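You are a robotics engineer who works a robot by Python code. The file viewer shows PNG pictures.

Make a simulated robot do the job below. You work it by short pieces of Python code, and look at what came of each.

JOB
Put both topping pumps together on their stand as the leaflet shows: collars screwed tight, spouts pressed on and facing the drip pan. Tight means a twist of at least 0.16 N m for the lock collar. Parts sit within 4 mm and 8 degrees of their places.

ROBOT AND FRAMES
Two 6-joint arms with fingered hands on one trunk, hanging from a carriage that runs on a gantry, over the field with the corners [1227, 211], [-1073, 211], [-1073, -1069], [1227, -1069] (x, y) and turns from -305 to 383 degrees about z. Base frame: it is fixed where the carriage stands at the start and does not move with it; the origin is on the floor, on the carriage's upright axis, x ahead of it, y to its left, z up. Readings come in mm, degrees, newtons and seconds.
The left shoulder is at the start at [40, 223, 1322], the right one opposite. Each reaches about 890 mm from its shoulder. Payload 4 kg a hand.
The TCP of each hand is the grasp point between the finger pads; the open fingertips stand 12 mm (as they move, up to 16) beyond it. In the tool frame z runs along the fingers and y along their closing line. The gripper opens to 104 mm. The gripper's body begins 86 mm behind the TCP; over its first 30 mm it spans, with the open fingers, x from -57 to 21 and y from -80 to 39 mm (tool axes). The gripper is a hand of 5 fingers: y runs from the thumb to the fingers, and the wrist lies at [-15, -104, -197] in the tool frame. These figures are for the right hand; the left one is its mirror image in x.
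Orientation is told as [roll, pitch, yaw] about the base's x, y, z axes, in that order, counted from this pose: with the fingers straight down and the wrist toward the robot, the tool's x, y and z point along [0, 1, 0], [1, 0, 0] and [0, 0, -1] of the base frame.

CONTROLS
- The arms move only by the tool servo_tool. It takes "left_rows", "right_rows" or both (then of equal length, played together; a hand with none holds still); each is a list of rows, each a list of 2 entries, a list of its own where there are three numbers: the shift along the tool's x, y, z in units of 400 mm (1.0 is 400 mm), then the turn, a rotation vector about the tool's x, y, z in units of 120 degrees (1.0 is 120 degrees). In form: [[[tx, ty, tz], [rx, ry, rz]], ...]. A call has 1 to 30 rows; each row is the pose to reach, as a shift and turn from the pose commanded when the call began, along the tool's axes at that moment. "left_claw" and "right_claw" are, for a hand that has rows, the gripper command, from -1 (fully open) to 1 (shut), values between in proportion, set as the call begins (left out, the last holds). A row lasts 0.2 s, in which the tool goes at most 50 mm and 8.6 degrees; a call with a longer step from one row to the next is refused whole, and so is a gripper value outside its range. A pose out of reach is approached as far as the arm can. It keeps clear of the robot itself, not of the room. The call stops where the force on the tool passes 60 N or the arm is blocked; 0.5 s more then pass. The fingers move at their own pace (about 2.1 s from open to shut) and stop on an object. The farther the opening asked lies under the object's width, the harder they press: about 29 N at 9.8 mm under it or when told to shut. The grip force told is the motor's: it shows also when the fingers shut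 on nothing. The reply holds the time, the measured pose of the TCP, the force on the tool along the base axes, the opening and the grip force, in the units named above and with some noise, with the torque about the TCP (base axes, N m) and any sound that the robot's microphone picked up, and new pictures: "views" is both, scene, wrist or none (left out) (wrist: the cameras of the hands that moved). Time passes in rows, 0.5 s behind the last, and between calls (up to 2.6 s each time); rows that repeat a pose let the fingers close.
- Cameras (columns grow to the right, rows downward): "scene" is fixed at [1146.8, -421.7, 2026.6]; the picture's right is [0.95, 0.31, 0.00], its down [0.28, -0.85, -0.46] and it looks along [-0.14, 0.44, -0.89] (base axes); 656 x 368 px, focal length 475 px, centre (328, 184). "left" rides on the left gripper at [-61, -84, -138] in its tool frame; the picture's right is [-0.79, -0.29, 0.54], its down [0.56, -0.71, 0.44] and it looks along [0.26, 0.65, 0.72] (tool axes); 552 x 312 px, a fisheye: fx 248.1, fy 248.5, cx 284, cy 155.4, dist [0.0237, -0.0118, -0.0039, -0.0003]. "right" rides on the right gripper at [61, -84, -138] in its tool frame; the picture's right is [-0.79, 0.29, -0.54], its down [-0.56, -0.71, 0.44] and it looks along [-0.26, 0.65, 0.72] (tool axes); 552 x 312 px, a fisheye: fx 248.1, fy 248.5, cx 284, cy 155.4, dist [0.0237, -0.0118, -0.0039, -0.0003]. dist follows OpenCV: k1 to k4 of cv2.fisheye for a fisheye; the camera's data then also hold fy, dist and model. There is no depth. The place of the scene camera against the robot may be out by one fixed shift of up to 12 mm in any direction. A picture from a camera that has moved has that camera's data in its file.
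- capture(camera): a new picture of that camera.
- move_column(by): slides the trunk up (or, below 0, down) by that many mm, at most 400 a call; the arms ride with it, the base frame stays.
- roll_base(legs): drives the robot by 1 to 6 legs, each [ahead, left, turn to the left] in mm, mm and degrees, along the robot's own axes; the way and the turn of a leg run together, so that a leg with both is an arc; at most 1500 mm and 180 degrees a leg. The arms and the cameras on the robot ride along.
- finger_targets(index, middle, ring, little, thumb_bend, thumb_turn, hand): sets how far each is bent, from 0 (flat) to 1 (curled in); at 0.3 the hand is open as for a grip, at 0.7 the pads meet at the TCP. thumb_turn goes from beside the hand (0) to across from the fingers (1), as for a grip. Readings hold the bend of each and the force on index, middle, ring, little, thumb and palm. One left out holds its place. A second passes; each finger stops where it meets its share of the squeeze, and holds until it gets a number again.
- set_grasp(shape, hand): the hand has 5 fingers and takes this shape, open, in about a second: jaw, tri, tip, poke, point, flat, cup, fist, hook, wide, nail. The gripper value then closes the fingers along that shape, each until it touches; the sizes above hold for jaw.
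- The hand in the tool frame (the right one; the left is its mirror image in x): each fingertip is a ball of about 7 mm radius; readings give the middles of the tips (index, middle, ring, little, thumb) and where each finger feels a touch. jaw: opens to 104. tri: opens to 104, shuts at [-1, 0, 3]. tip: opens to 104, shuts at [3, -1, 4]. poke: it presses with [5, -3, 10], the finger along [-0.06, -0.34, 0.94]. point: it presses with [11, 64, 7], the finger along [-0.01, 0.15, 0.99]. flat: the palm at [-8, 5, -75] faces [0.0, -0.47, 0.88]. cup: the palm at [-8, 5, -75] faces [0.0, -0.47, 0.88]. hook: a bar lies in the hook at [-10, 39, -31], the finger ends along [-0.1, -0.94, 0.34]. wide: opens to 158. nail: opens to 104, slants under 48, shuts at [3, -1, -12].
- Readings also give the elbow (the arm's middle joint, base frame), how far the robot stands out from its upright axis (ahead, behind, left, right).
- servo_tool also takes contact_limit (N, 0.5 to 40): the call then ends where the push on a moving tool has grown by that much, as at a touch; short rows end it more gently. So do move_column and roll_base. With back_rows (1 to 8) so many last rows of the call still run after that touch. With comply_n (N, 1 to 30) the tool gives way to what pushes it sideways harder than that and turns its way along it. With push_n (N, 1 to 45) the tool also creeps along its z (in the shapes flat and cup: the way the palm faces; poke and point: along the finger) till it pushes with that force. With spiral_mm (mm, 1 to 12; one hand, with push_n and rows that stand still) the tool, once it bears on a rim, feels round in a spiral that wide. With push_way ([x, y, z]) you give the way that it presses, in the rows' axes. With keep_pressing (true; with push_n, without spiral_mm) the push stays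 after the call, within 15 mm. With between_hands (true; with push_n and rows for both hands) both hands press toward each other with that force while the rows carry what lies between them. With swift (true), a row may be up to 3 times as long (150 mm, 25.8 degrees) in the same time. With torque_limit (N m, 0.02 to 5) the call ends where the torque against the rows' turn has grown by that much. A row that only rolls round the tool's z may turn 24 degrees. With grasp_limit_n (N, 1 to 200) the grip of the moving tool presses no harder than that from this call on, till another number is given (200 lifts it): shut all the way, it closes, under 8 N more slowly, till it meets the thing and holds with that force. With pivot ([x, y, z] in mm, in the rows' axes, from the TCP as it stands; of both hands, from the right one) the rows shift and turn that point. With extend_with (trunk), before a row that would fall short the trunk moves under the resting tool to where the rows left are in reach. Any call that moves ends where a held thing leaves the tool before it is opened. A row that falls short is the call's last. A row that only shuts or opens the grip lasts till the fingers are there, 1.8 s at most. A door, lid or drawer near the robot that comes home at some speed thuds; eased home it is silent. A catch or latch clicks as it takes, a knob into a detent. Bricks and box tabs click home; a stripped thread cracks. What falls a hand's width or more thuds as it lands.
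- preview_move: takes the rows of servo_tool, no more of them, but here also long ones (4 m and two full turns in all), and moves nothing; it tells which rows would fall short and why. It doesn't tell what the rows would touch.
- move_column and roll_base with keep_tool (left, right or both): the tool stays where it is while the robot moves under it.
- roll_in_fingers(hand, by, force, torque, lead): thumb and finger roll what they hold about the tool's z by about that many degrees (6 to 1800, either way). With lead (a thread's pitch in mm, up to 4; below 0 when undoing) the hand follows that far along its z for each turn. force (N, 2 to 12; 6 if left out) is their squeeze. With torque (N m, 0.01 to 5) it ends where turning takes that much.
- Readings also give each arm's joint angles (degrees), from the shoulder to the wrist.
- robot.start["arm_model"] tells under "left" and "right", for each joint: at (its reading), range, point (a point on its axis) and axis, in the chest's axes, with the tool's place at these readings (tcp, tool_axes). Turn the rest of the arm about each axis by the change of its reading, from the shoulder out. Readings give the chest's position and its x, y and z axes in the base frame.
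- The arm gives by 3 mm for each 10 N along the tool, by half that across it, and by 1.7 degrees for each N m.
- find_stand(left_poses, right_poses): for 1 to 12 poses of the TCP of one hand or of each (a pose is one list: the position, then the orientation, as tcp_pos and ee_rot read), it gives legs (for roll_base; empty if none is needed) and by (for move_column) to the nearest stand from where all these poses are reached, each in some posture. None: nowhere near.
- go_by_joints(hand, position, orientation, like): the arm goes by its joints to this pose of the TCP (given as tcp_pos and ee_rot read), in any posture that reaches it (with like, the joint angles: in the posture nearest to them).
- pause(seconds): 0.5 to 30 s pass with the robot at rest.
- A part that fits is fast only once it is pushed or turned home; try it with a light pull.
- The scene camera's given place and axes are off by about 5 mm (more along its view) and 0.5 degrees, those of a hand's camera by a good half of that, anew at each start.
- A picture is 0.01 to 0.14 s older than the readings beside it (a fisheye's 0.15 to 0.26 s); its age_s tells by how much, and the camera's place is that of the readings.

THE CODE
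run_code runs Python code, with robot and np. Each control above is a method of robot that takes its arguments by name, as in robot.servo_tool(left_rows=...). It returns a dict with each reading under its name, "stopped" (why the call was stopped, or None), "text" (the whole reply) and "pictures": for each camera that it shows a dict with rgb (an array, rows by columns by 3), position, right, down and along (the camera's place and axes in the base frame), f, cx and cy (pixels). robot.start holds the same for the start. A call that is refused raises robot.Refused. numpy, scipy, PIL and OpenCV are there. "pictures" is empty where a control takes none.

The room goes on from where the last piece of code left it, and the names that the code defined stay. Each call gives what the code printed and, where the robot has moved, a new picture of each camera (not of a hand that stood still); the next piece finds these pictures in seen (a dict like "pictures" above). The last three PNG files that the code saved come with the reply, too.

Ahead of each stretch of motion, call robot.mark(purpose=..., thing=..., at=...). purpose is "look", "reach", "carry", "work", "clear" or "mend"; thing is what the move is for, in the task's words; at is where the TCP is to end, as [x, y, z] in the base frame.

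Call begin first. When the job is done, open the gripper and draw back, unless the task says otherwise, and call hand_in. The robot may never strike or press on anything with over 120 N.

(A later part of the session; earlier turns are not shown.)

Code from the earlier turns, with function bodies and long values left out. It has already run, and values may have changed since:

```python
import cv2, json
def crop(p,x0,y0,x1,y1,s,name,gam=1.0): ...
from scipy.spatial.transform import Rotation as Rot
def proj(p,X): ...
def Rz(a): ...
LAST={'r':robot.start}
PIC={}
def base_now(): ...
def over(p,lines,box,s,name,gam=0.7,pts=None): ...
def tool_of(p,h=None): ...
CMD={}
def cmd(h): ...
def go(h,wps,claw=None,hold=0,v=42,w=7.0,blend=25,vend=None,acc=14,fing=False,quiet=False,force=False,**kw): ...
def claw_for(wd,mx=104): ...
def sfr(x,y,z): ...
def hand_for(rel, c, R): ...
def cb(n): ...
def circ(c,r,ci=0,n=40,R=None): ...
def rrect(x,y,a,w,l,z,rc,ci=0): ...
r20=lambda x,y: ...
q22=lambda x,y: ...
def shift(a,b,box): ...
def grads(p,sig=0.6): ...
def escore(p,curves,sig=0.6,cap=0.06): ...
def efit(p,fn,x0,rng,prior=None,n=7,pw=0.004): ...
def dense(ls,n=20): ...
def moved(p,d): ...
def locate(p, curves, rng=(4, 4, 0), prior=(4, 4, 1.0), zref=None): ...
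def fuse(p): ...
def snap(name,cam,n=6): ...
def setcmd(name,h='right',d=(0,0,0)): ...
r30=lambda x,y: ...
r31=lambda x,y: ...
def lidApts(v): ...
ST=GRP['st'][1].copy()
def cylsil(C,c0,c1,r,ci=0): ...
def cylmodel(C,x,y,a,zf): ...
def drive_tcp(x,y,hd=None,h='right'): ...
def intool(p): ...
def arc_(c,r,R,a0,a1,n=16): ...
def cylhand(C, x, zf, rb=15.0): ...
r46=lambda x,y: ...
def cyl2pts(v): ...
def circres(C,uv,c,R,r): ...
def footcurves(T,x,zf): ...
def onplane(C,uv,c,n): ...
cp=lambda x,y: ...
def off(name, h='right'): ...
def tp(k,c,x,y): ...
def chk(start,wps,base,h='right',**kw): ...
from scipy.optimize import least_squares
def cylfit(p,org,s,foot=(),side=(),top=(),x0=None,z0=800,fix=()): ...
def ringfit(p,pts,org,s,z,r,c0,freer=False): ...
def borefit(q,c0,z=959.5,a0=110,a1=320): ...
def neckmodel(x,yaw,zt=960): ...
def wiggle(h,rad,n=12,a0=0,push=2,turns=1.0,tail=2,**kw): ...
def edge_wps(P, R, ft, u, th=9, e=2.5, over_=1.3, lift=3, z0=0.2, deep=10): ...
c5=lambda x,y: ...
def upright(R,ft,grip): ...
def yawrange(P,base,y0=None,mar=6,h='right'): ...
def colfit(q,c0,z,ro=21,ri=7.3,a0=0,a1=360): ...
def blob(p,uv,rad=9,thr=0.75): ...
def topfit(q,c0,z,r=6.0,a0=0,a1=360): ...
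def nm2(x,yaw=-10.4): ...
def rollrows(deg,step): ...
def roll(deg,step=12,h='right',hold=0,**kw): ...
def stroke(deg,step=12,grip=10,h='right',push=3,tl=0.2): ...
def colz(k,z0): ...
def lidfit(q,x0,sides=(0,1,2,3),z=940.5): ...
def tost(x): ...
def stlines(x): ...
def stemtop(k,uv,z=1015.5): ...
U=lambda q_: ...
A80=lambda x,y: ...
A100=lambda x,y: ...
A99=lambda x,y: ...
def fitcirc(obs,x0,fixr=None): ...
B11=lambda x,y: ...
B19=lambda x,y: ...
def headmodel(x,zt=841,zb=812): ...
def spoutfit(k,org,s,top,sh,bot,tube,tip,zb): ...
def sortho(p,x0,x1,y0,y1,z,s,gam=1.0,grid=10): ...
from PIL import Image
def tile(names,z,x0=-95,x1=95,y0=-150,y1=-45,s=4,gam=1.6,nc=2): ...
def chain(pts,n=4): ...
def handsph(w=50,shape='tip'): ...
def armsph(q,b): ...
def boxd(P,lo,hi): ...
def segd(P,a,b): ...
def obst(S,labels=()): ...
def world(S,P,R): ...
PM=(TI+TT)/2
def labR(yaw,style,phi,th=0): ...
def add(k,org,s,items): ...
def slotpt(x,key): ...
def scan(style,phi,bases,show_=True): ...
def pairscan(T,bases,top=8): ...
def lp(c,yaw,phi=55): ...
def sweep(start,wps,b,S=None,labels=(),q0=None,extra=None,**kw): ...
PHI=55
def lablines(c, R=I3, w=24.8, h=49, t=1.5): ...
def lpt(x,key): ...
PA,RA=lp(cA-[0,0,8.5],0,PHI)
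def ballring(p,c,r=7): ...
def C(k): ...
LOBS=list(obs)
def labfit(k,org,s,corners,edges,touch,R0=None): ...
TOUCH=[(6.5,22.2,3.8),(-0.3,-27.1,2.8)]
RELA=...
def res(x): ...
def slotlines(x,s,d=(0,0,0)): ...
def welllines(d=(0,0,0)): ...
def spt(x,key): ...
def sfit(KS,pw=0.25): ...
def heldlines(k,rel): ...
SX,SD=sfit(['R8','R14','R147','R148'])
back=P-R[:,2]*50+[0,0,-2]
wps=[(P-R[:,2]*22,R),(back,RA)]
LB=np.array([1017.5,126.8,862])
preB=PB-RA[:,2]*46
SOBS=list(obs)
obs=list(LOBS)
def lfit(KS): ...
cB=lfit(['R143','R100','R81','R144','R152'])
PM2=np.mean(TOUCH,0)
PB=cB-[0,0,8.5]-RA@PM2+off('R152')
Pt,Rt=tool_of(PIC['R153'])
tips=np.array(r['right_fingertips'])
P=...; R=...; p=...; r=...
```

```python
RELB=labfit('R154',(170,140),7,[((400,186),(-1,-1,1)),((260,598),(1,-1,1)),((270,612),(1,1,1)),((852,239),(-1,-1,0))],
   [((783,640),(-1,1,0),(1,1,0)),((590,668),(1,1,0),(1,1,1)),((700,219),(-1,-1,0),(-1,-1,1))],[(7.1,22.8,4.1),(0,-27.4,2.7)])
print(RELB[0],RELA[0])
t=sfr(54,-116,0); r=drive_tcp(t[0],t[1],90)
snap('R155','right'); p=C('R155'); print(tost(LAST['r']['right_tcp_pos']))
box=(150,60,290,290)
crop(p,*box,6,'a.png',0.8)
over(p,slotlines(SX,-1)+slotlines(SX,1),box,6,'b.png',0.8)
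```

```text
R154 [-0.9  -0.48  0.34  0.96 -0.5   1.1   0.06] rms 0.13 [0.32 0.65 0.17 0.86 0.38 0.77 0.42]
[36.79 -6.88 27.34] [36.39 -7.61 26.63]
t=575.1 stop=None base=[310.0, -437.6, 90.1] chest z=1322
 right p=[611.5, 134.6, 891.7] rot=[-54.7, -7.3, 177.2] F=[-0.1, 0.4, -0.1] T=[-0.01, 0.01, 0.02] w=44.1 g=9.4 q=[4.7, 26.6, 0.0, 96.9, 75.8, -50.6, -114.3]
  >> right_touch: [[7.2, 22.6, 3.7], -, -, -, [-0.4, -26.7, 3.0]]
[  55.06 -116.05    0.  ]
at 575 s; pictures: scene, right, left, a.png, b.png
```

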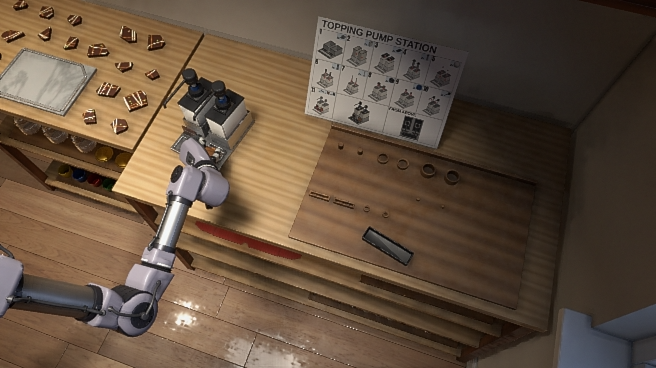

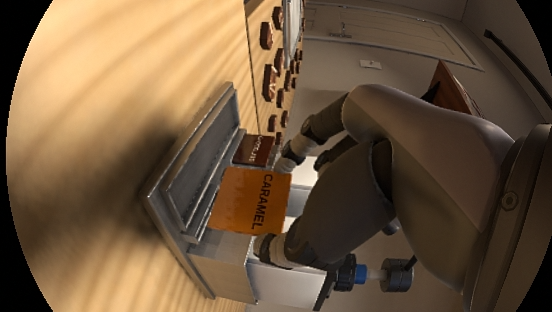

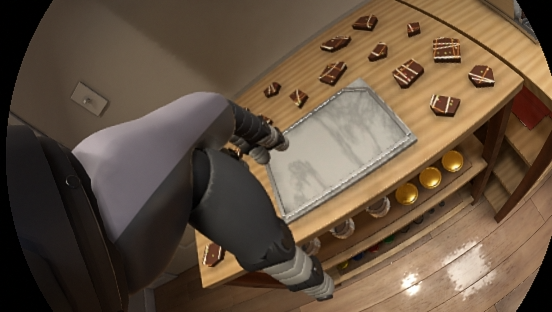

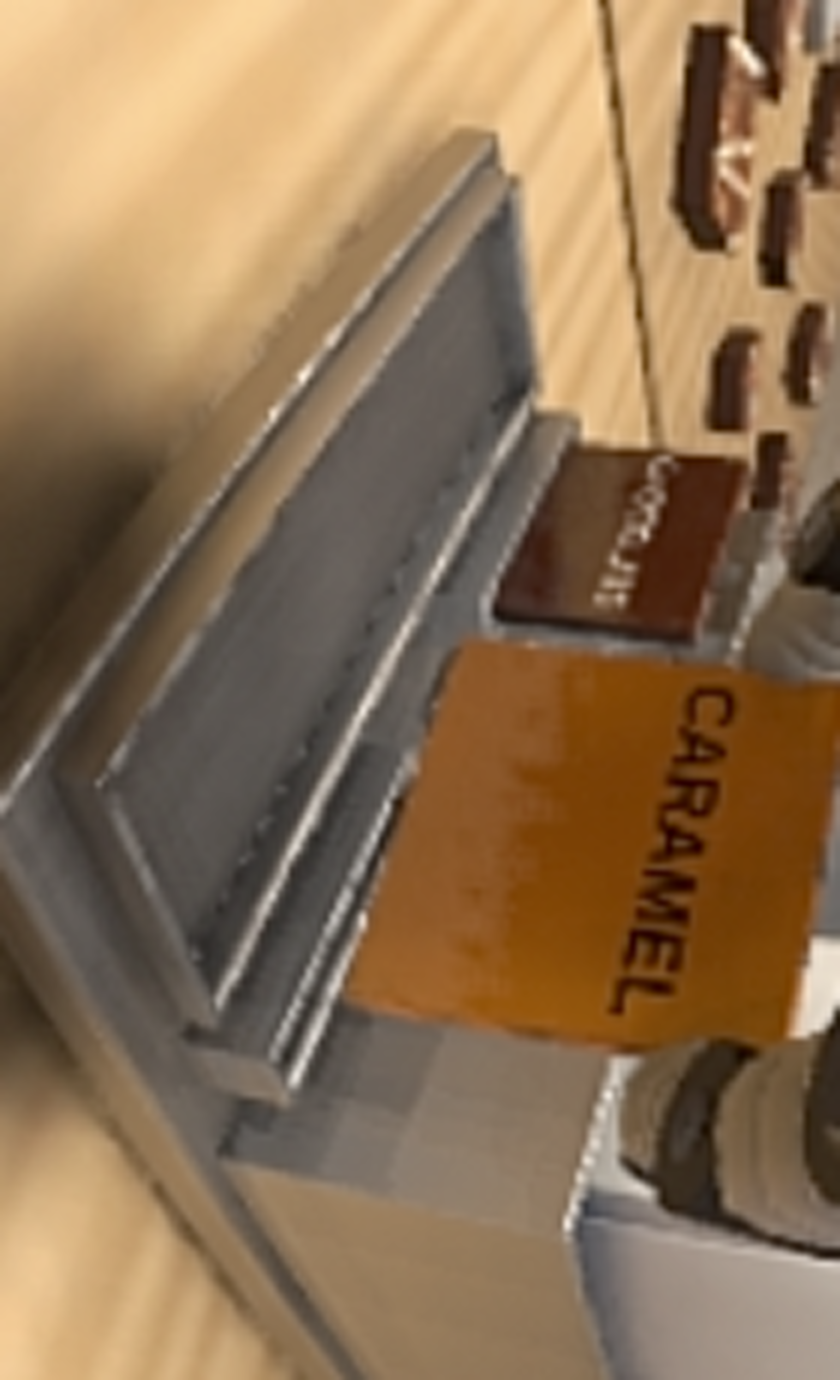

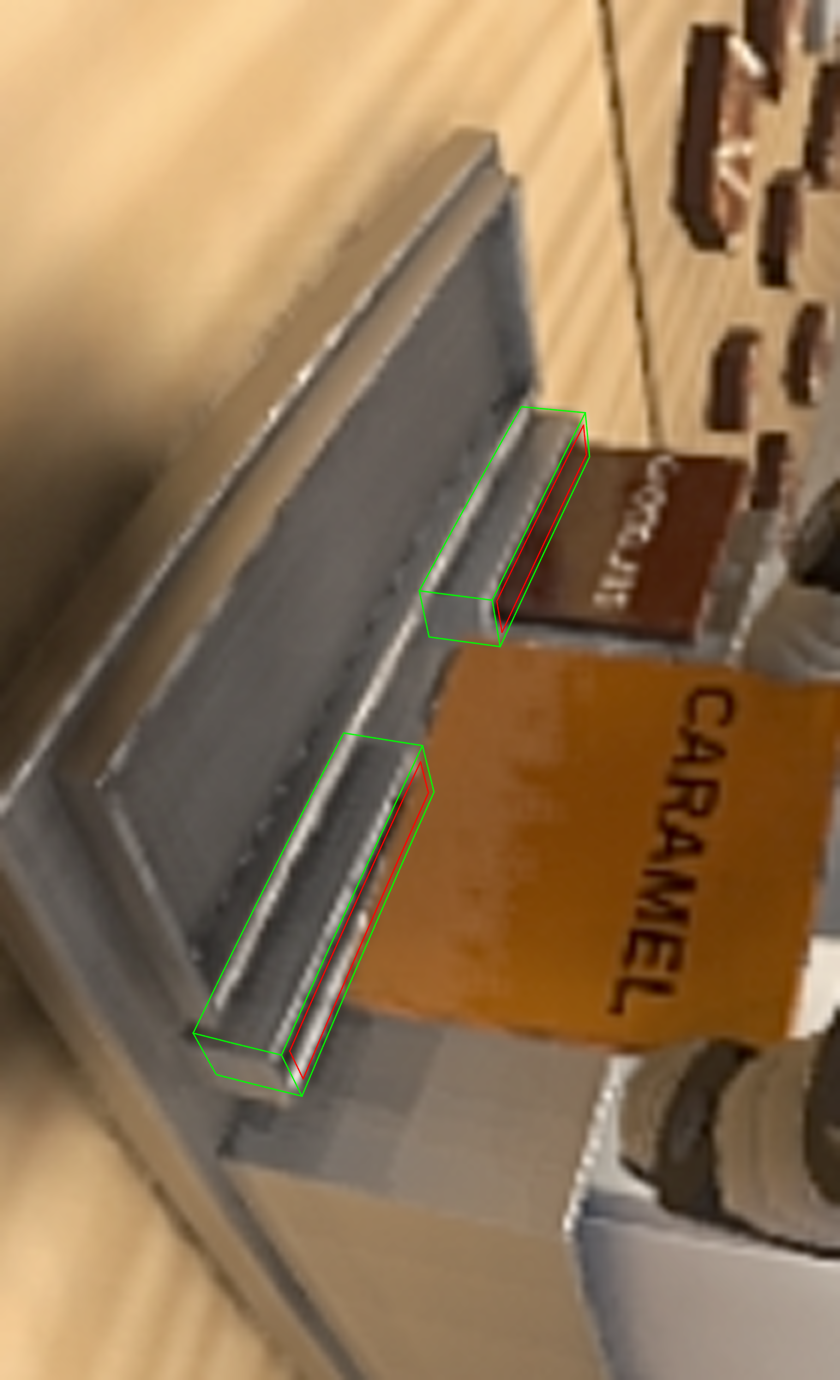

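```python
obs=list(SOBS)
add('R155',(150,60),6,[((495,133),(-1,0,0,'pl')),((519,178),(-1,0,-1,'ro')),((537,398),(-1,0,1,'ro')),((579,415),(-1,-1,-1,'ot')),((96,783),(1,0,-1,'ro')),((57,778),(1,0,-1,'rb')),((216,1027),(1,0,1,'ro')),
   ((270,1063),(1,1,-1,'ot')),((291,1104),(1,1,1,'ot')),((184,1040),(1,1,-1,'ob')),((207,1082),(1,1,1,'ob')),((217,1162),(1,1,-1,'wb')),((567,1238),(1,1,-1,'wt')),((415,750),(1,-1,-1,'ot'))])
SX,SD=sfit(['R8','R14','R147','R148','R155'])
d=SD['R155']; cS=sfr(SX[0]+d[0],SX[1]+d[1],SX[5]+d[2]); RL=Rz(ST[2]+d[3]*0.5)
Ph,Rh=hand_for(RELB,cS+[0,0,4],RL); Ph=Ph+off('R155')
wps=[(Ph+[0,0,8]+RL@[0,-4,0],Rh),(Ph,Rh)]
sweep(cmd('right'),wps,base_now(),handsph(50),labels=[-46])
r=go('right',wps,hold=2,v=22,acc=9,blend=6,fing=True)
snap('R156','right'); p=C('R156'); Pt,Rt=tool_of(PIC['R156']); print(off('R156'))
box=(120,50,270,280)
crop(p,*box,6,'a.png',0.8)
over(p,slotlines(SX,-1,d[:3])+slotlines(SX,1,d[:3])+heldlines('R156',RELB),box,6,'b.png',0.8)
```

```text
[  46.21  -77.81   27.04    3.66    1.8   826.52  812.93    3.3    34.1    59.03  865.8    83.17 -139.53   71.93   21.96 -111.92  819.29    2.06] rms 0.46
R8 shift [-0.43  0.16  0.15  0.01] slot y,z [-77.66 826.67] sd [0.16 0.2  0.8 ]
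R14 shift [-0.42  0.43 -0.34 -0.01] slot y,z [-77.38 826.18] sd [0.78 0.22 1.49]
R147 shift [ 2.66 -0.05  0.81  0.12] slot y,z [-77.86 827.33] sd [0.31 0.73 0.38]
R148 shift [-0.33 -0.85  0.1  -0.11] slot y,z [-78.67 826.62] sd [0.19 0.65 0.3 ]
R155 shift [ 1.21  0.29 -0.71  0.12] slot y,z [-77.52 825.81] sd [0.66 0.75 0.41]
rows 5 err 0.0 mar 41 step 6 5..9 18..26 92..97 59..76 -51..-45 -114..-104 {'thumb-jar': 12, 'curled-spout': 27, 'index-jar': 11, 'index-lab-46': 24, 'curled-jar': 18, 'palm-spout': 25}
t=576.8 stop=None base=[308.1, -439.7, 90.2] chest z=1322
 right p=[607.3, 174.5, 876.1] rot=[-53.7, -7.7, 165.7] F=[-0.1, 0.0, -0.1] T=[0.03, 0.03, 0.07] w=44.1 g=9.1 q=[8.9, 17.8, 0.0, 91.6, 59.9, -44.7, -105.7]
  tips=[[7.8, 27.1, 3.9], [-10.3, -3.7, -58.2], [-26.9, -4.8, -65.6], [-43.0, -8.0, -70.7], [-0.4, -31.5, 3.0]] ff=[8.7, 0.1, 0.0, 0.0, 8.7, 0.0] bend=[0.55, 1.0, 1.0, 1.0, 0.53, 1.0]
  >> left_mean force: [-0.1, 0.16, -0.17] | right_mean force: [-0.34, 0.05, -0.1] | right_touch: [[6.6, 23.4, 4.0], -, -, -, [0.2, -27.0, 3.4]] | right joints allow a turn about the tool's z of: [60.0, -100.0]
  now right [607.08 175.83 876.23] [-53.79  -7.76 165.78] cmd [608.99 173.72 875.6 ]
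[ 1.8  -1.44 -0.56]
at 577 s; pictures: scene, right, a.png, b.png
```

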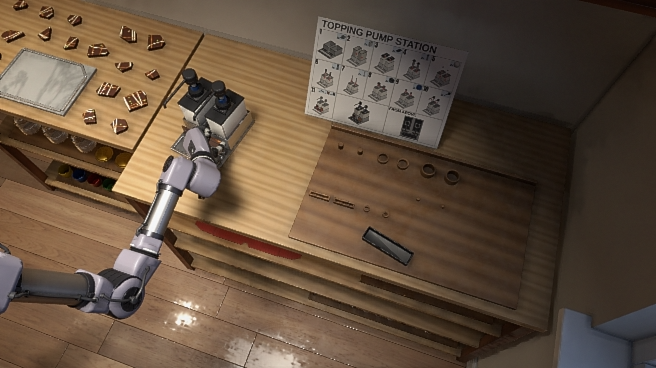

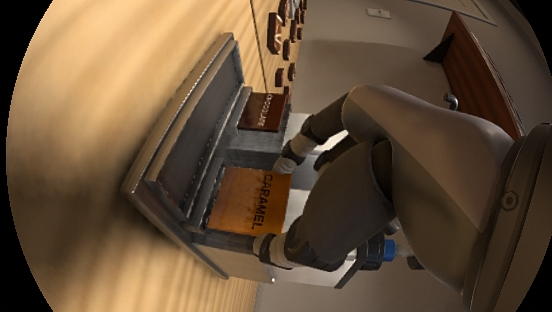

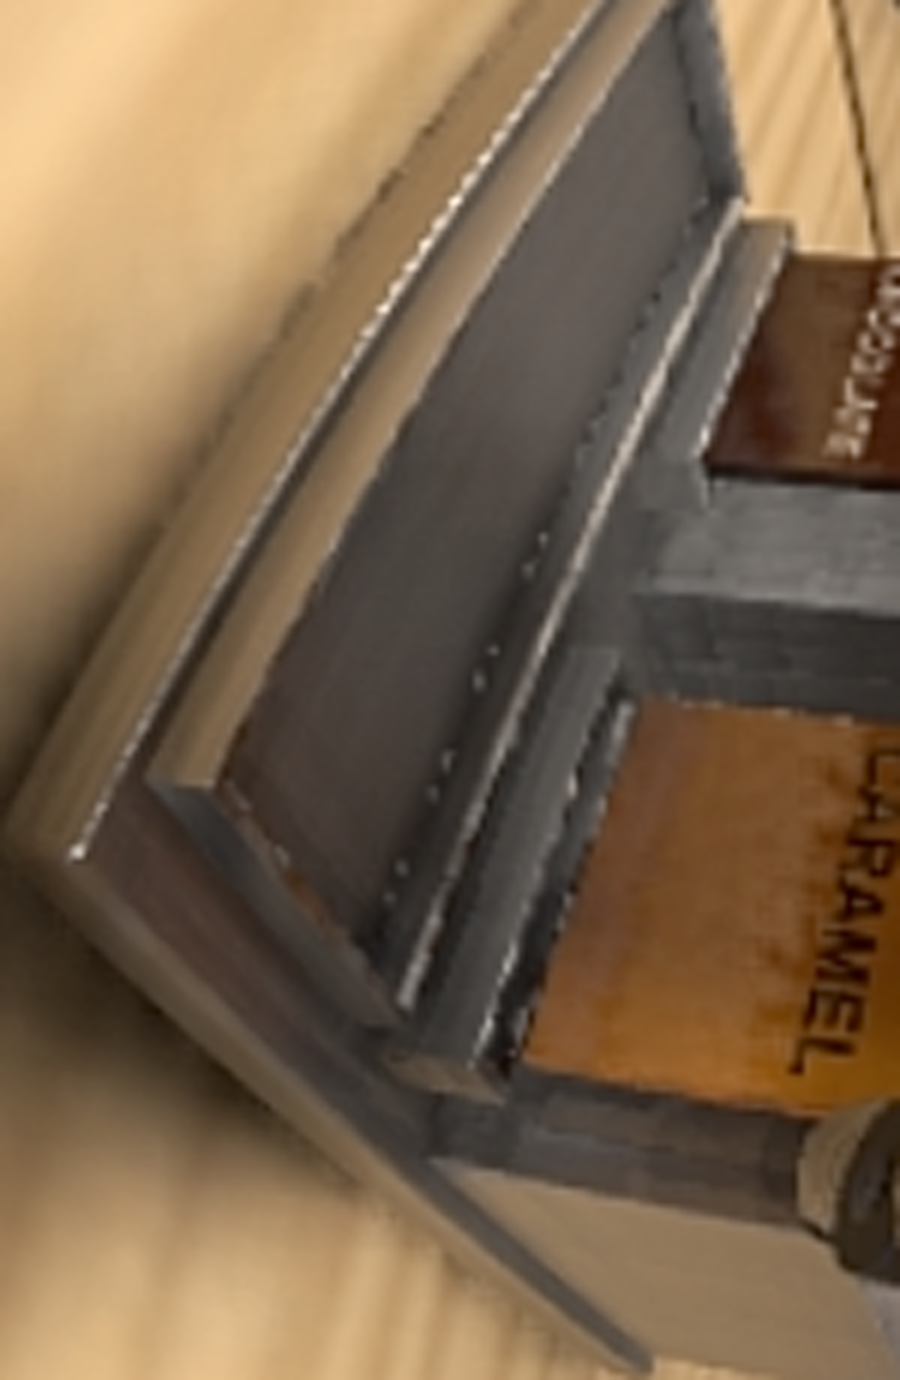

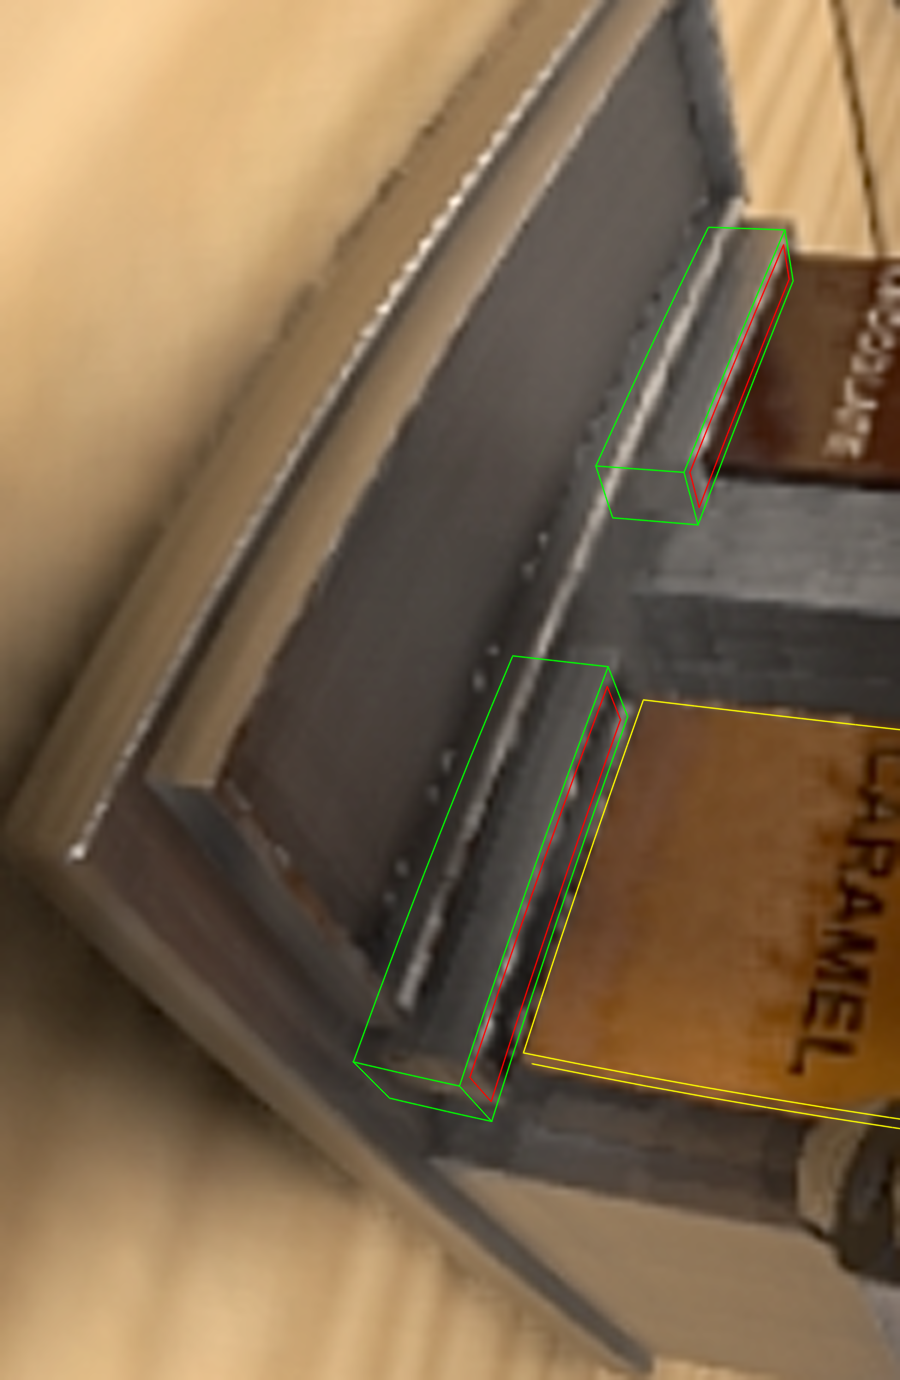

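```python
add('R156',(120,50),6,[((745,201),(-1,0,1,'ro')),((792,221),(-1,-1,-1,'ot')),((697,462),(-1,1,-1,'ot')),((708,513),(-1,1,1,'ot')),((618,653),(1,-1,-1,'ot')),((72,860),(1,0,0,'pl')),((212,785),(1,0,-1,'ro')),((148,779),(1,0,-1,'rb')),((406,1024),(1,0,1,'ro')),
  ((470,1067),(1,1,-1,'ot')),((505,1106),(1,1,1,'ot')),((375,1046),(1,1,-1,'ob')),((407,1086),(1,1,1,'ob')),((425,1158),(1,1,-1,'wb')),((628,592),(-1,1,-1,'wb'))])
SX,SD=sfit(['R8','R14','R147','R148','R155','R156'])
d=SD['R156']; cS=sfr(SX[0]+d[0],SX[1]+d[1]+SX[0]*np.radians(d[3]),SX[5]+d[2])
lb=Pt+Rt@RELB[0]; e=Rz(-ST[2])@(lb-cS); print('label bottom - slot top (stand axes)',e,'rot',np.degrees(Rot.from_matrix(Rz(-ST[2]-d[3])@Rt@RELB[1]).as_rotvec()))
over(p,slotlines(SX,1,d[:3])+heldlines('R156',RELB),(170,140,300,260),8,'b.png',0.7)
```

```text
[  46.17  -77.77   27.      3.66    1.82  826.61  813.04    3.28   34.09   59.08  865.9    83.82 -139.26   71.73   21.97 -111.96  819.6     1.97] rms 0.47
R8 shift [-0.38  0.09  0.26  0.02] slot y,z [-77.68 826.88] sd [0.15 0.19 0.75]
R14 shift [-0.36  0.4  -0.31 -0.01] slot y,z [-77.37 826.31] sd [0.76 0.22 1.45]
R147 shift [ 2.72 -0.23  0.76  0.15] slot y,z [-78.   827.38] sd [0.3  0.7  0.37]
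R148 shift [-0.3  -1.03  0.04 -0.1 ] slot y,z [-78.8  826.66] sd [0.18 0.61 0.29]
R155 shift [ 1.36  0.15 -0.84  0.19] slot y,z [-77.62 825.78] sd [0.63 0.71 0.39]
R156 shift [-1.12  0.39  0.06  0.12] slot y,z [-77.37 826.68] sd [0.48 0.62 0.33]
label bottom - slot top (stand axes) [-0.5   0.7   3.15] rot [0.06 0.23 0.06]
at 577 s; pictures: b.png
```

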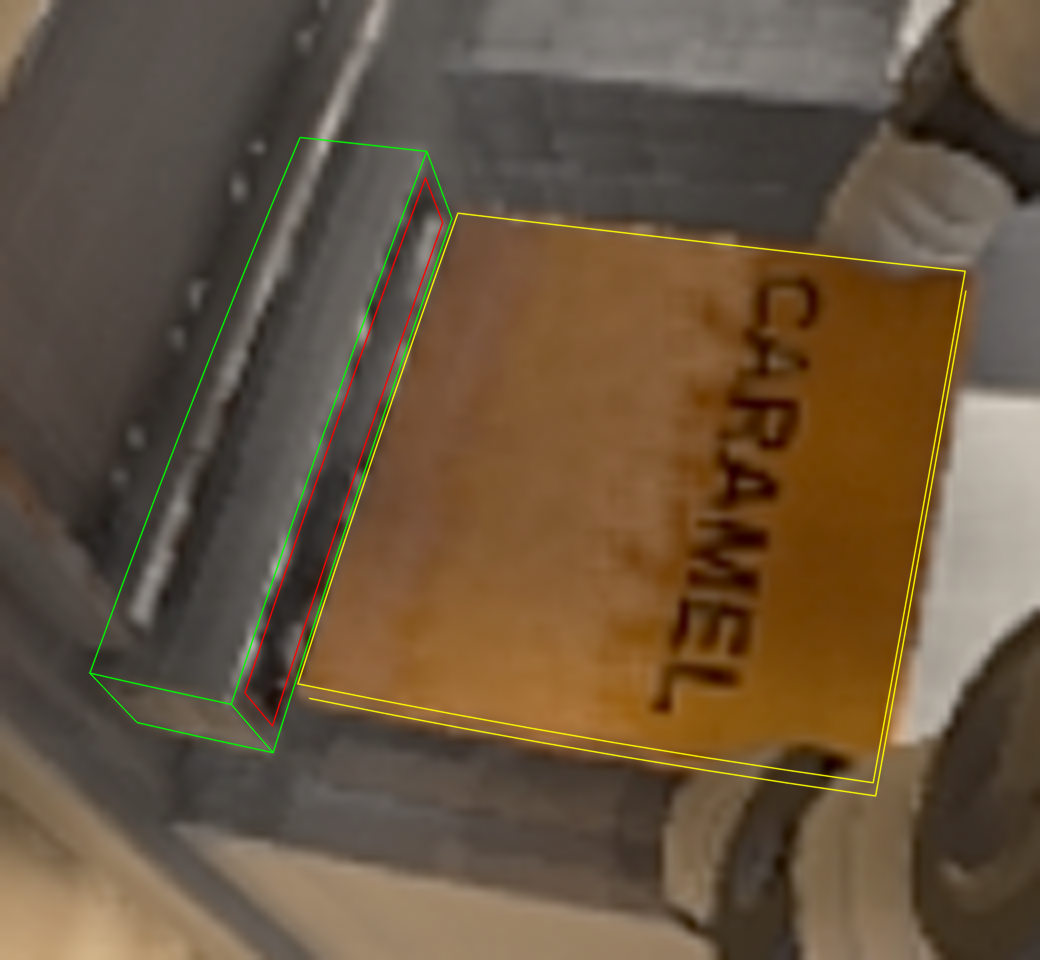

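```python
P,R=cmd('right'); P1=P+Rz(ST[2])@[0.4,-0.6,0]
r=go('right',[(P1+[0,0,-1],R),(P1+[0,0,-17.2],R)],v=4,acc=2,blend=1,vend=1.2,hold=1,contact_limit=2.0,fing=True)
snap('R157','right'); p=C('R157'); print(tool_of(PIC['R157'])[0]-tool_of(PIC['R156'])[0])
over(p,heldlines('R157',RELB),(170,140,300,260),8,'b.png',0.7)
```

```text
t=578.1 stop=stopped in row 4 (right hand): the force on the tool changed by as much as was asked; the commanded pose now lies on the row's line, as far along as the tool got base=[308.1, -439.7, 90.2] chest z=1322
 right p=[609.0, 174.0, 870.8] rot=[-53.9, -7.7, 165.6] F=[-1.1, 0.3, 0.3] T=[0.01, -0.02, 0.01] w=44.6 g=9.1 q=[8.8, 17.9, 0.0, 90.9, 60.7, -44.3, -106.7]
  tips=[[8.2, 28.2, 4.3], [-10.3, -3.7, -58.2], [-26.9, -4.8, -65.6], [-43.0, -8.0, -70.7], [-1.0, -32.4, 2.8]] ff=[9.3, 0.0, 0.0, 0.1, 8.7, 0.1] bend=[0.54, 1.0, 1.0, 1.0, 0.51, 1.0]
  >> right_touch: [[7.2, 22.8, 3.8], -, -, -, [0.4, -26.4, 3.6]] | right joints allow a turn about the tool's z of: [60.0, -100.0] | stopped in row 4 (right hand): the force on the tool changed by as much as was asked; the commanded pose now lies on the row's line, as far along as the tool got
  now right [608.26 174.06 870.03] [-53.85  -7.67 165.77] cmd None
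[ 1.44 -1.14 -5.75]
at 578 s; pictures: scene, right, b.png
```

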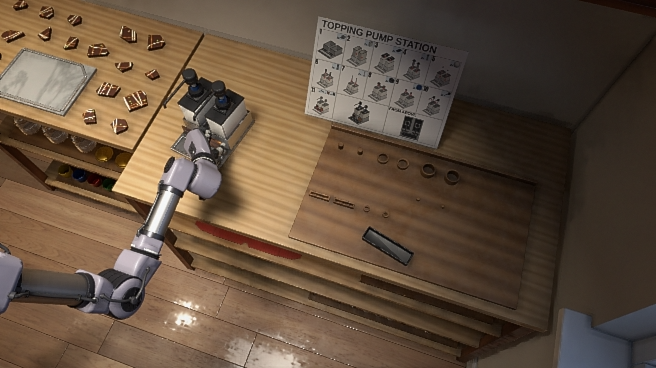

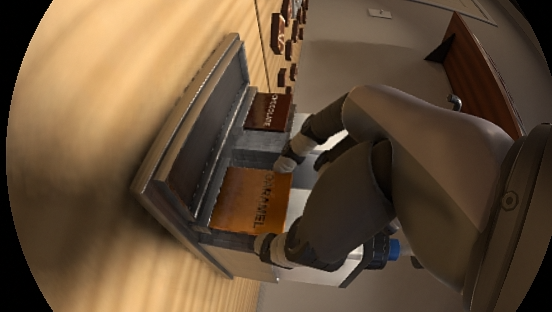

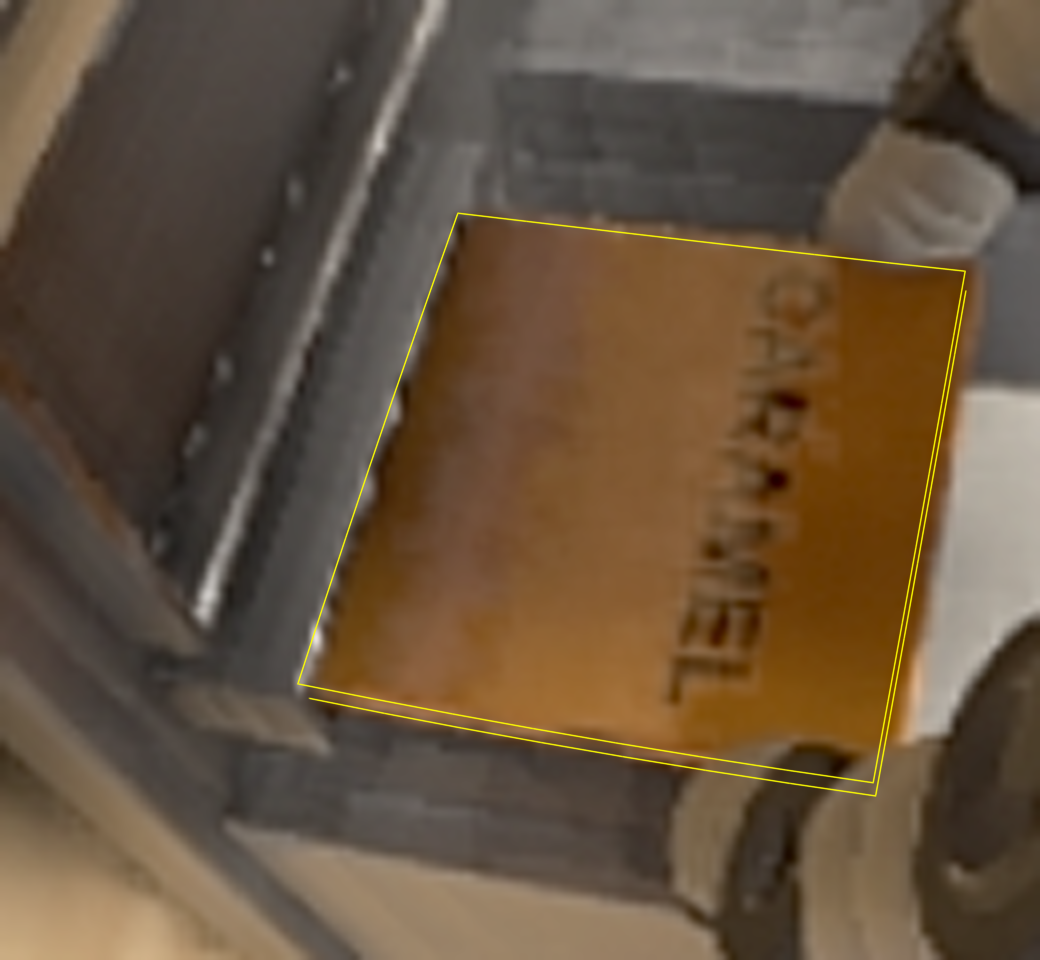

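```python
add('R157',(170,140),8,[((488,146),(1,-1,-1,'ot')),((298,703),(1,1,-1,'ot')),((335,756),(1,1,1,'ot')),((203,655),(1,0,1,'ro')),((160,676),(1,1,-1,'ob')),((220,820),(1,1,-1,'wb')),((492,70),(-1,1,-1,'wb'))])
crop(p,120,20,270,290,5,'a.png',0.7)
crop(p,195,210,235,250,20,'b.png',0.6)
crop(p,215,150,255,190,20,'c.png',0.6)
```

```text
at 578 s; pictures: a.png, b.png, c.png
```

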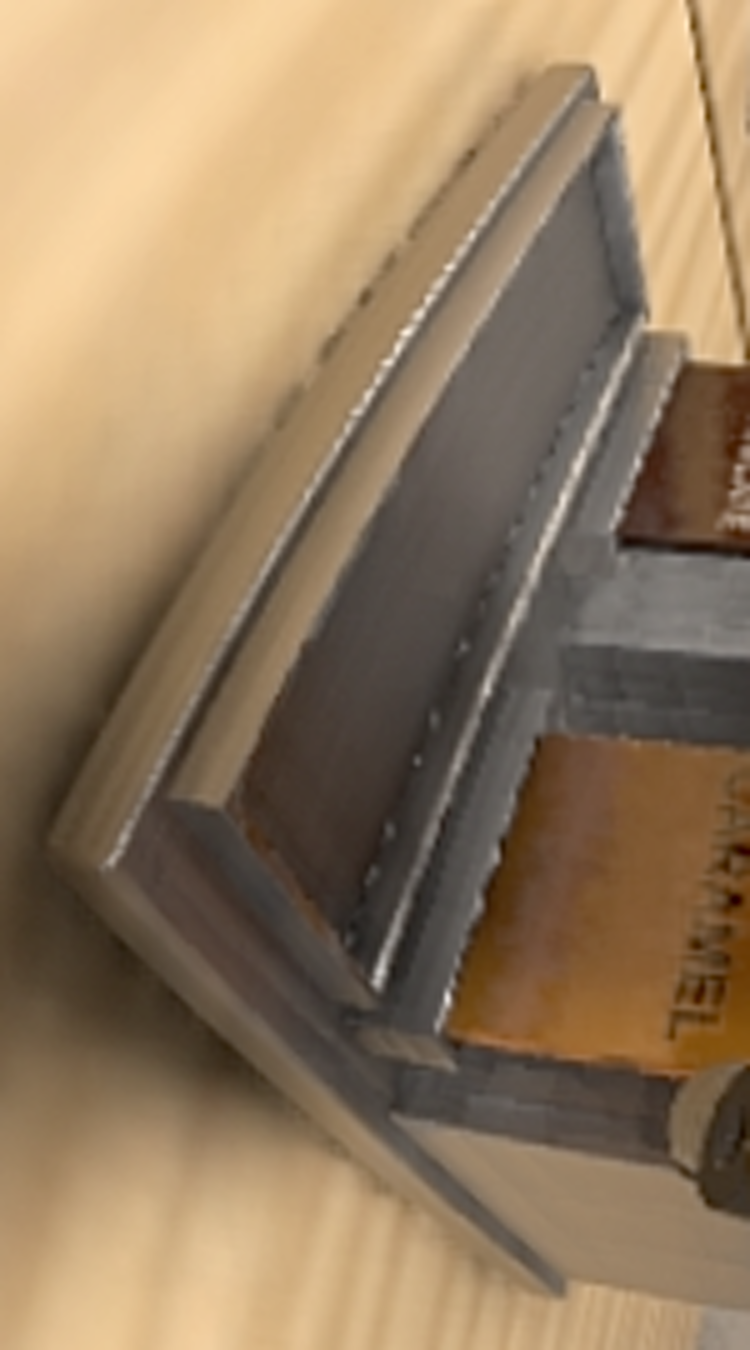

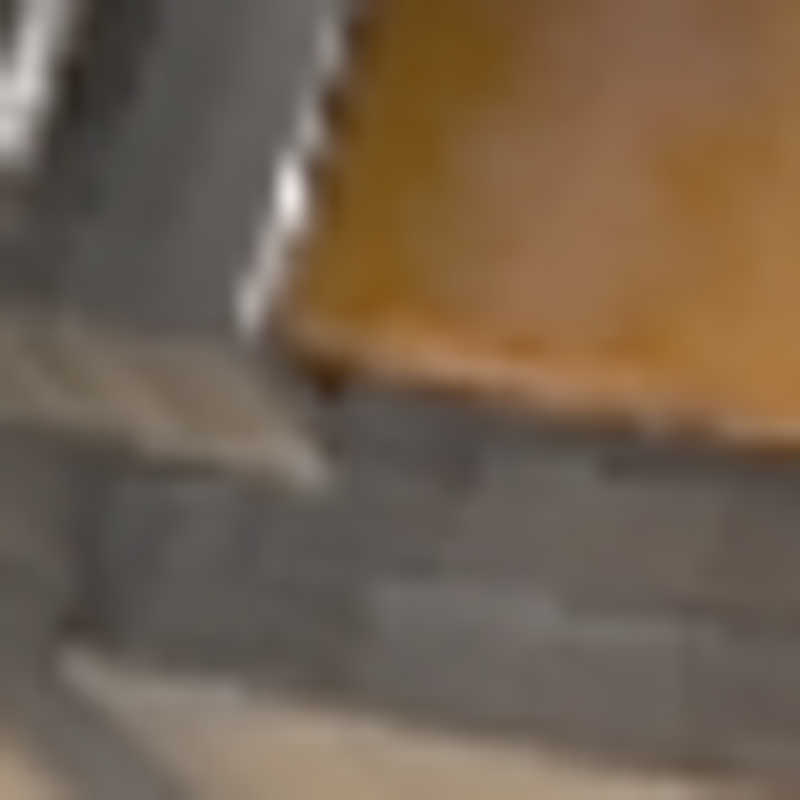

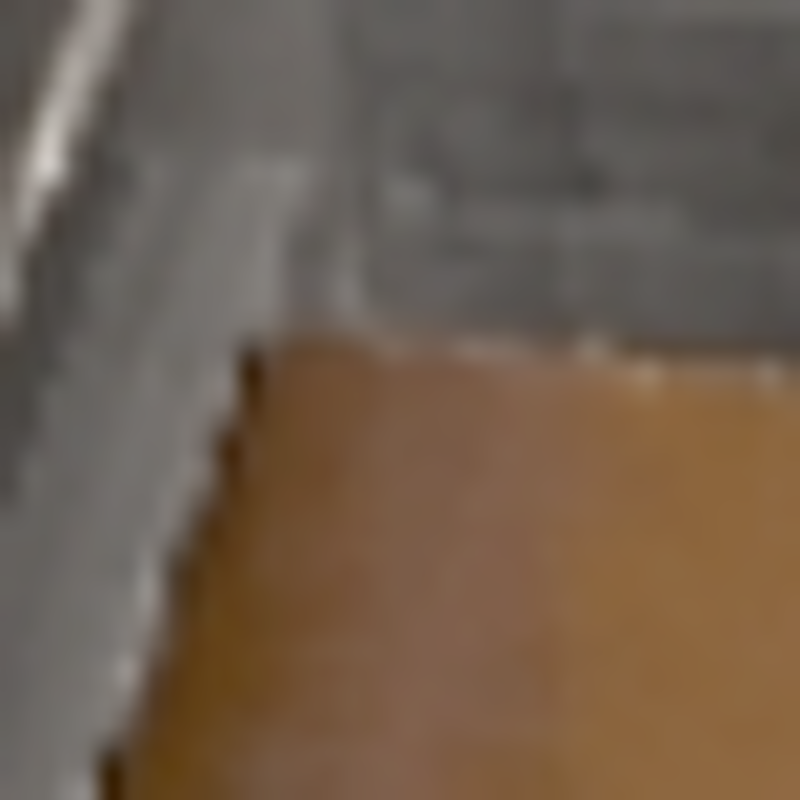

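```python
add('R157',(120,20),5,[((592,66),(-1,0,0,'pl')),((620,108),(-1,0,-1,'ro')),((648,318),(-1,0,1,'ro')),((687,335),(-1,-1,-1,'ot')),((108,872),(1,0,0,'pl')),((222,806),(1,0,-1,'ro')),((168,797),(1,0,-1,'rb'))])
SX,SD=sfit(['R8','R14','R147','R148','R155','R156','R157'])
d=SD['R157']; cS=sfr(SX[0]+d[0],SX[1]+d[1]+SX[0]*np.radians(d[3]),SX[5]+d[2]); Pt,Rt=tool_of(PIC['R157'])
lb=Pt+Rt@RELB[0]; e=Rz(-ST[2])@(lb-cS); print('label bottom - slot top (stand axes)',e)
over(p,slotlines(SX,1,d[:3]),(190,150,260,250),12,'b.png',0.6)
```

```text
[  46.12  -77.76   26.98    3.66    1.83  826.62  812.9     3.31   34.02   59.05  865.86   84.08 -139.15   71.71   21.94 -111.94  819.57    1.96] rms 0.48
R8 shift [-0.36  0.04  0.41  0.03] slot y,z [-77.71 827.03] sd [0.14 0.18 0.7 ]
R14 shift [-0.38  0.38 -0.26 -0.01] slot y,z [-77.38 826.37] sd [0.75 0.22 1.43]
R147 shift [ 2.73 -0.29  0.81  0.14] slot y,z [-78.05 827.43] sd [0.29 0.67 0.35]
R148 shift [-0.3  -1.07  0.08 -0.12] slot y,z [-78.83 826.7 ] sd [0.18 0.57 0.27]
R155 shift [ 1.44  0.08 -0.76  0.19] slot y,z [-77.68 825.86] sd [0.59 0.68 0.38]
R156 shift [-1.08  0.34  0.15  0.06] slot y,z [-77.42 826.77] sd [0.45 0.59 0.31]
R157 shift [-0.64  0.41 -0.42 -0.05] slot y,z [-77.35 826.2 ] sd [0.46 0.59 0.31]
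label bottom - slot top (stand axes) [ 0.72  0.03 -2.12]
at 578 s; pictures: b.png
```

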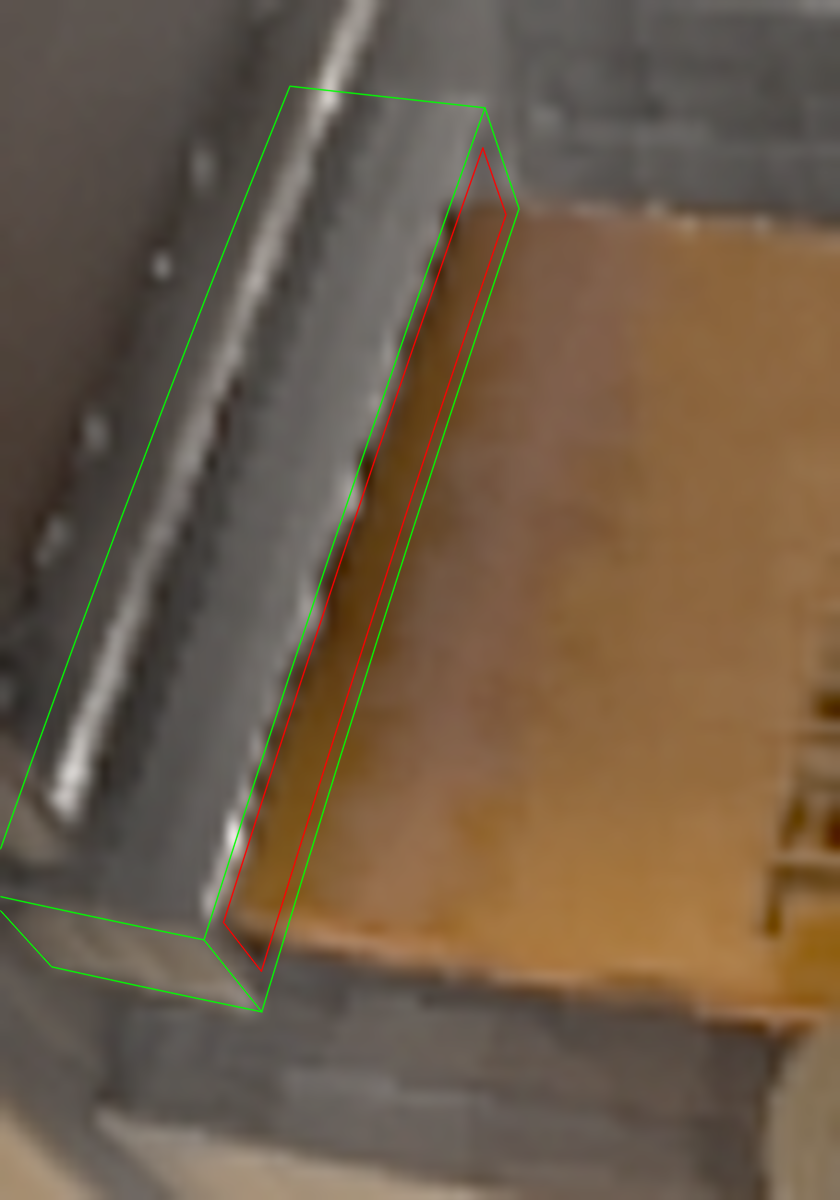

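```python
CMD['right']=(tool_of(PIC['R157'])[0],R)
P=cmd('right')[0]; P1=P+Rz(ST[2])@[-1.1,-0.1,0]
r=go('right',[(P1+[0,0,-0.2],R),(P1+[0,0,-12.6],R)],v=3.5,acc=1.5,blend=0.5,vend=1.2,hold=1,contact_limit=2.5,fing=True)
snap('R158','right'); p=C('R158'); print(tool_of(PIC['R158'])[0]-tool_of(PIC['R156'])[0])
over(p,heldlines('R158',RELB),(170,140,300,260),8,'b.png',0.7)
```

```text
t=579.4 stop=stopped in row 4 (right hand): the force on the tool changed by as much as was asked; the commanded pose now lies on the row's line, as far along as the tool got base=[308.1, -439.7, 90.2] chest z=1322
 right p=[607.1, 174.0, 869.8] rot=[-53.8, -7.7, 165.6] F=[0.1, -0.7, 0.1] T=[0.02, 0.01, 0.01] w=44.4 g=9.5 q=[8.9, 17.7, 0.0, 90.5, 60.7, -44.2, -107.0]
  tips=[[7.4, 27.6, 3.9], [-10.3, -3.7, -58.2], [-26.9, -4.8, -65.6], [-43.0, -8.0, -70.7], [0.0, -32.3, 3.1]] ff=[9.0, 0.0, 0.1, 0.0, 8.9, 0.1] bend=[0.54, 1.0, 1.0, 1.0, 0.51, 1.0]
  >> right_touch: [[8.0, 23.4, 4.1], -, -, -, [-0.2, -25.9, 3.2]] | right joints allow a turn about the tool's z of: [60.0, -100.0] | stopped in row 4 (right hand): the force on the tool changed by as much as was asked; the commanded pose now lies on the row's line, as far along as the tool got
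  now right [608.09 174.47 868.87] [-53.73  -7.7  165.81] cmd None
[ 0.41 -0.93 -6.83]
at 579 s; pictures: scene, b.png
```

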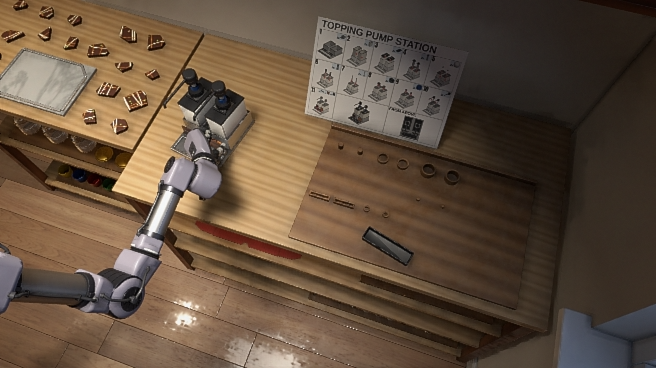

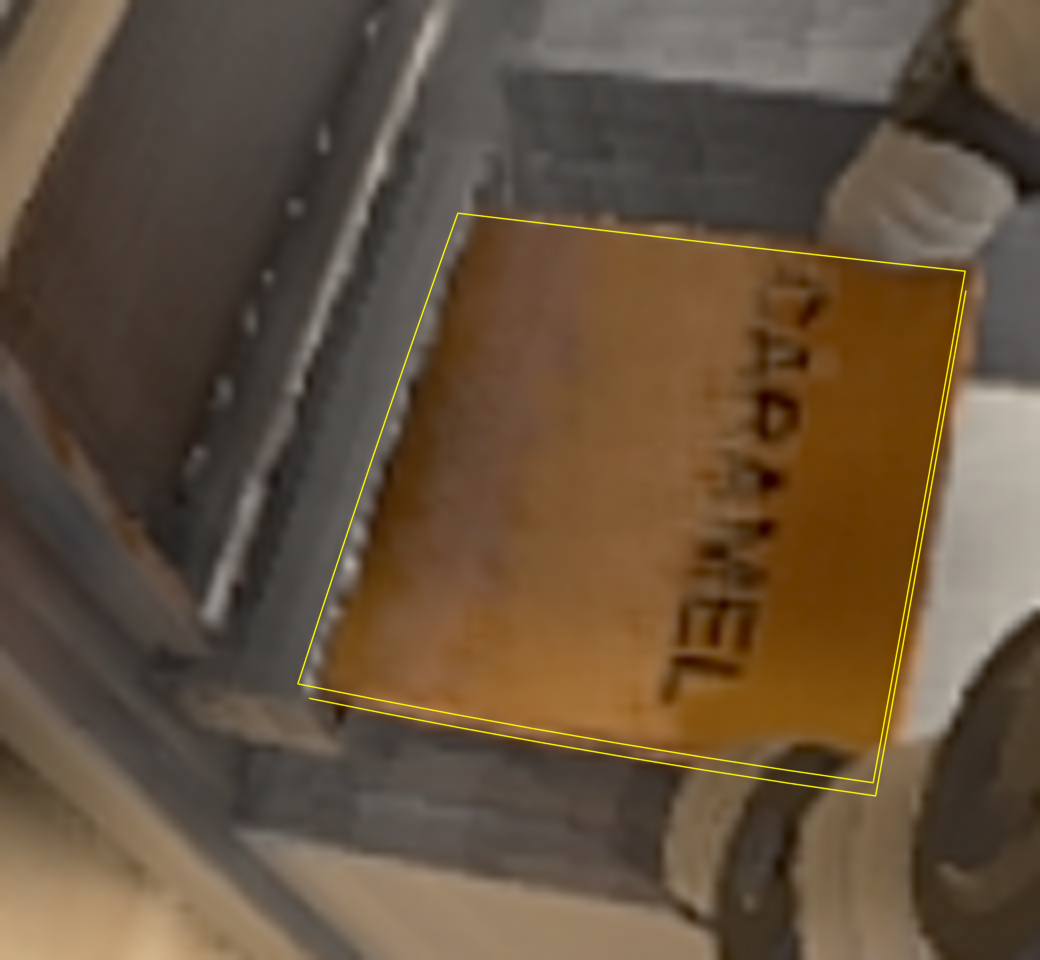

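```python
CMD['right']=(tool_of(PIC['R158'])[0],R); P=cmd('right')[0]
r=go('right',[(P+[0,0,-1.6],R)],hold=4,fing=True)
print('F stand',Rz(-ST[2])@r['right_mean force'],'T',Rz(-ST[2])@r['right_wrist_torque'])
snap('R159','right'); p=C('R159'); print(tool_of(PIC['R159'])[0]-tool_of(PIC['R156'])[0])
ims=[]
for k in('R156','R157','R158','R159'):
    g=cv2.cvtColor(PIC[k]['rgb'][150:250,195:300],cv2.COLOR_RGB2GRAY); g=np.clip(255*(g/110.)**0.8,0,255).astype(np.uint8)
    im=cv2.cvtColor(cv2.resize(g,None,fx=7,fy=7,interpolation=cv2.INTER_CUBIC),cv2.COLOR_GRAY2RGB)
    for l,_ in heldlines(k,RELB):
        uv=(proj(C(k),l)-[195,150]+0.5)*7-0.5; cv2.polylines(im,[np.round(uv*16).astype(np.int32)],False,(255,0,0),1,cv2.LINE_AA,4)
    ims.append(im)
Image.fromarray(np.vstack([np.hstack(ims[:2]),np.hstack(ims[2:])])).save('a.png')
```

```text
t=580.4 stop=None base=[308.1, -439.7, 90.2] chest z=1322
 right p=[607.4, 173.6, 868.9] rot=[-53.8, -7.7, 165.6] F=[-0.1, -0.4, -0.9] T=[0.01, 0.0, 0.0] w=44.4 g=8.8 q=[8.9, 17.7, 0.0, 90.3, 60.9, -44.1, -107.2]
  tips=[[7.4, 27.6, 3.9], [-10.3, -3.7, -58.2], [-26.9, -4.8, -65.6], [-43.0, -8.0, -70.7], [0.0, -32.3, 3.1]] ff=[8.8, 0.0, 0.1, 0.0, 9.0, 0.0] bend=[0.54, 1.0, 1.0, 1.0, 0.51, 1.0]
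  >> left_mean force: [-0.18, 0.14, 0.1] | right_mean force: [-0.64, 0.33, -0.17] | right_touch: [[6.7, 22.6, 3.1], -, -, -, [0.4, -26.0, 2.3]] | right joints allow a turn about the tool's z of: [60.0, -100.0]
  now right [608.09 174.85 869.23] [-53.79  -7.64 165.86] cmd [607.6  174.24 867.73]
F stand [-0.69  0.22 -0.17] T [0.01 0.   0.  ]
[ 0.55 -0.94 -7.1 ]
at 580 s; pictures: scene, a.png
```

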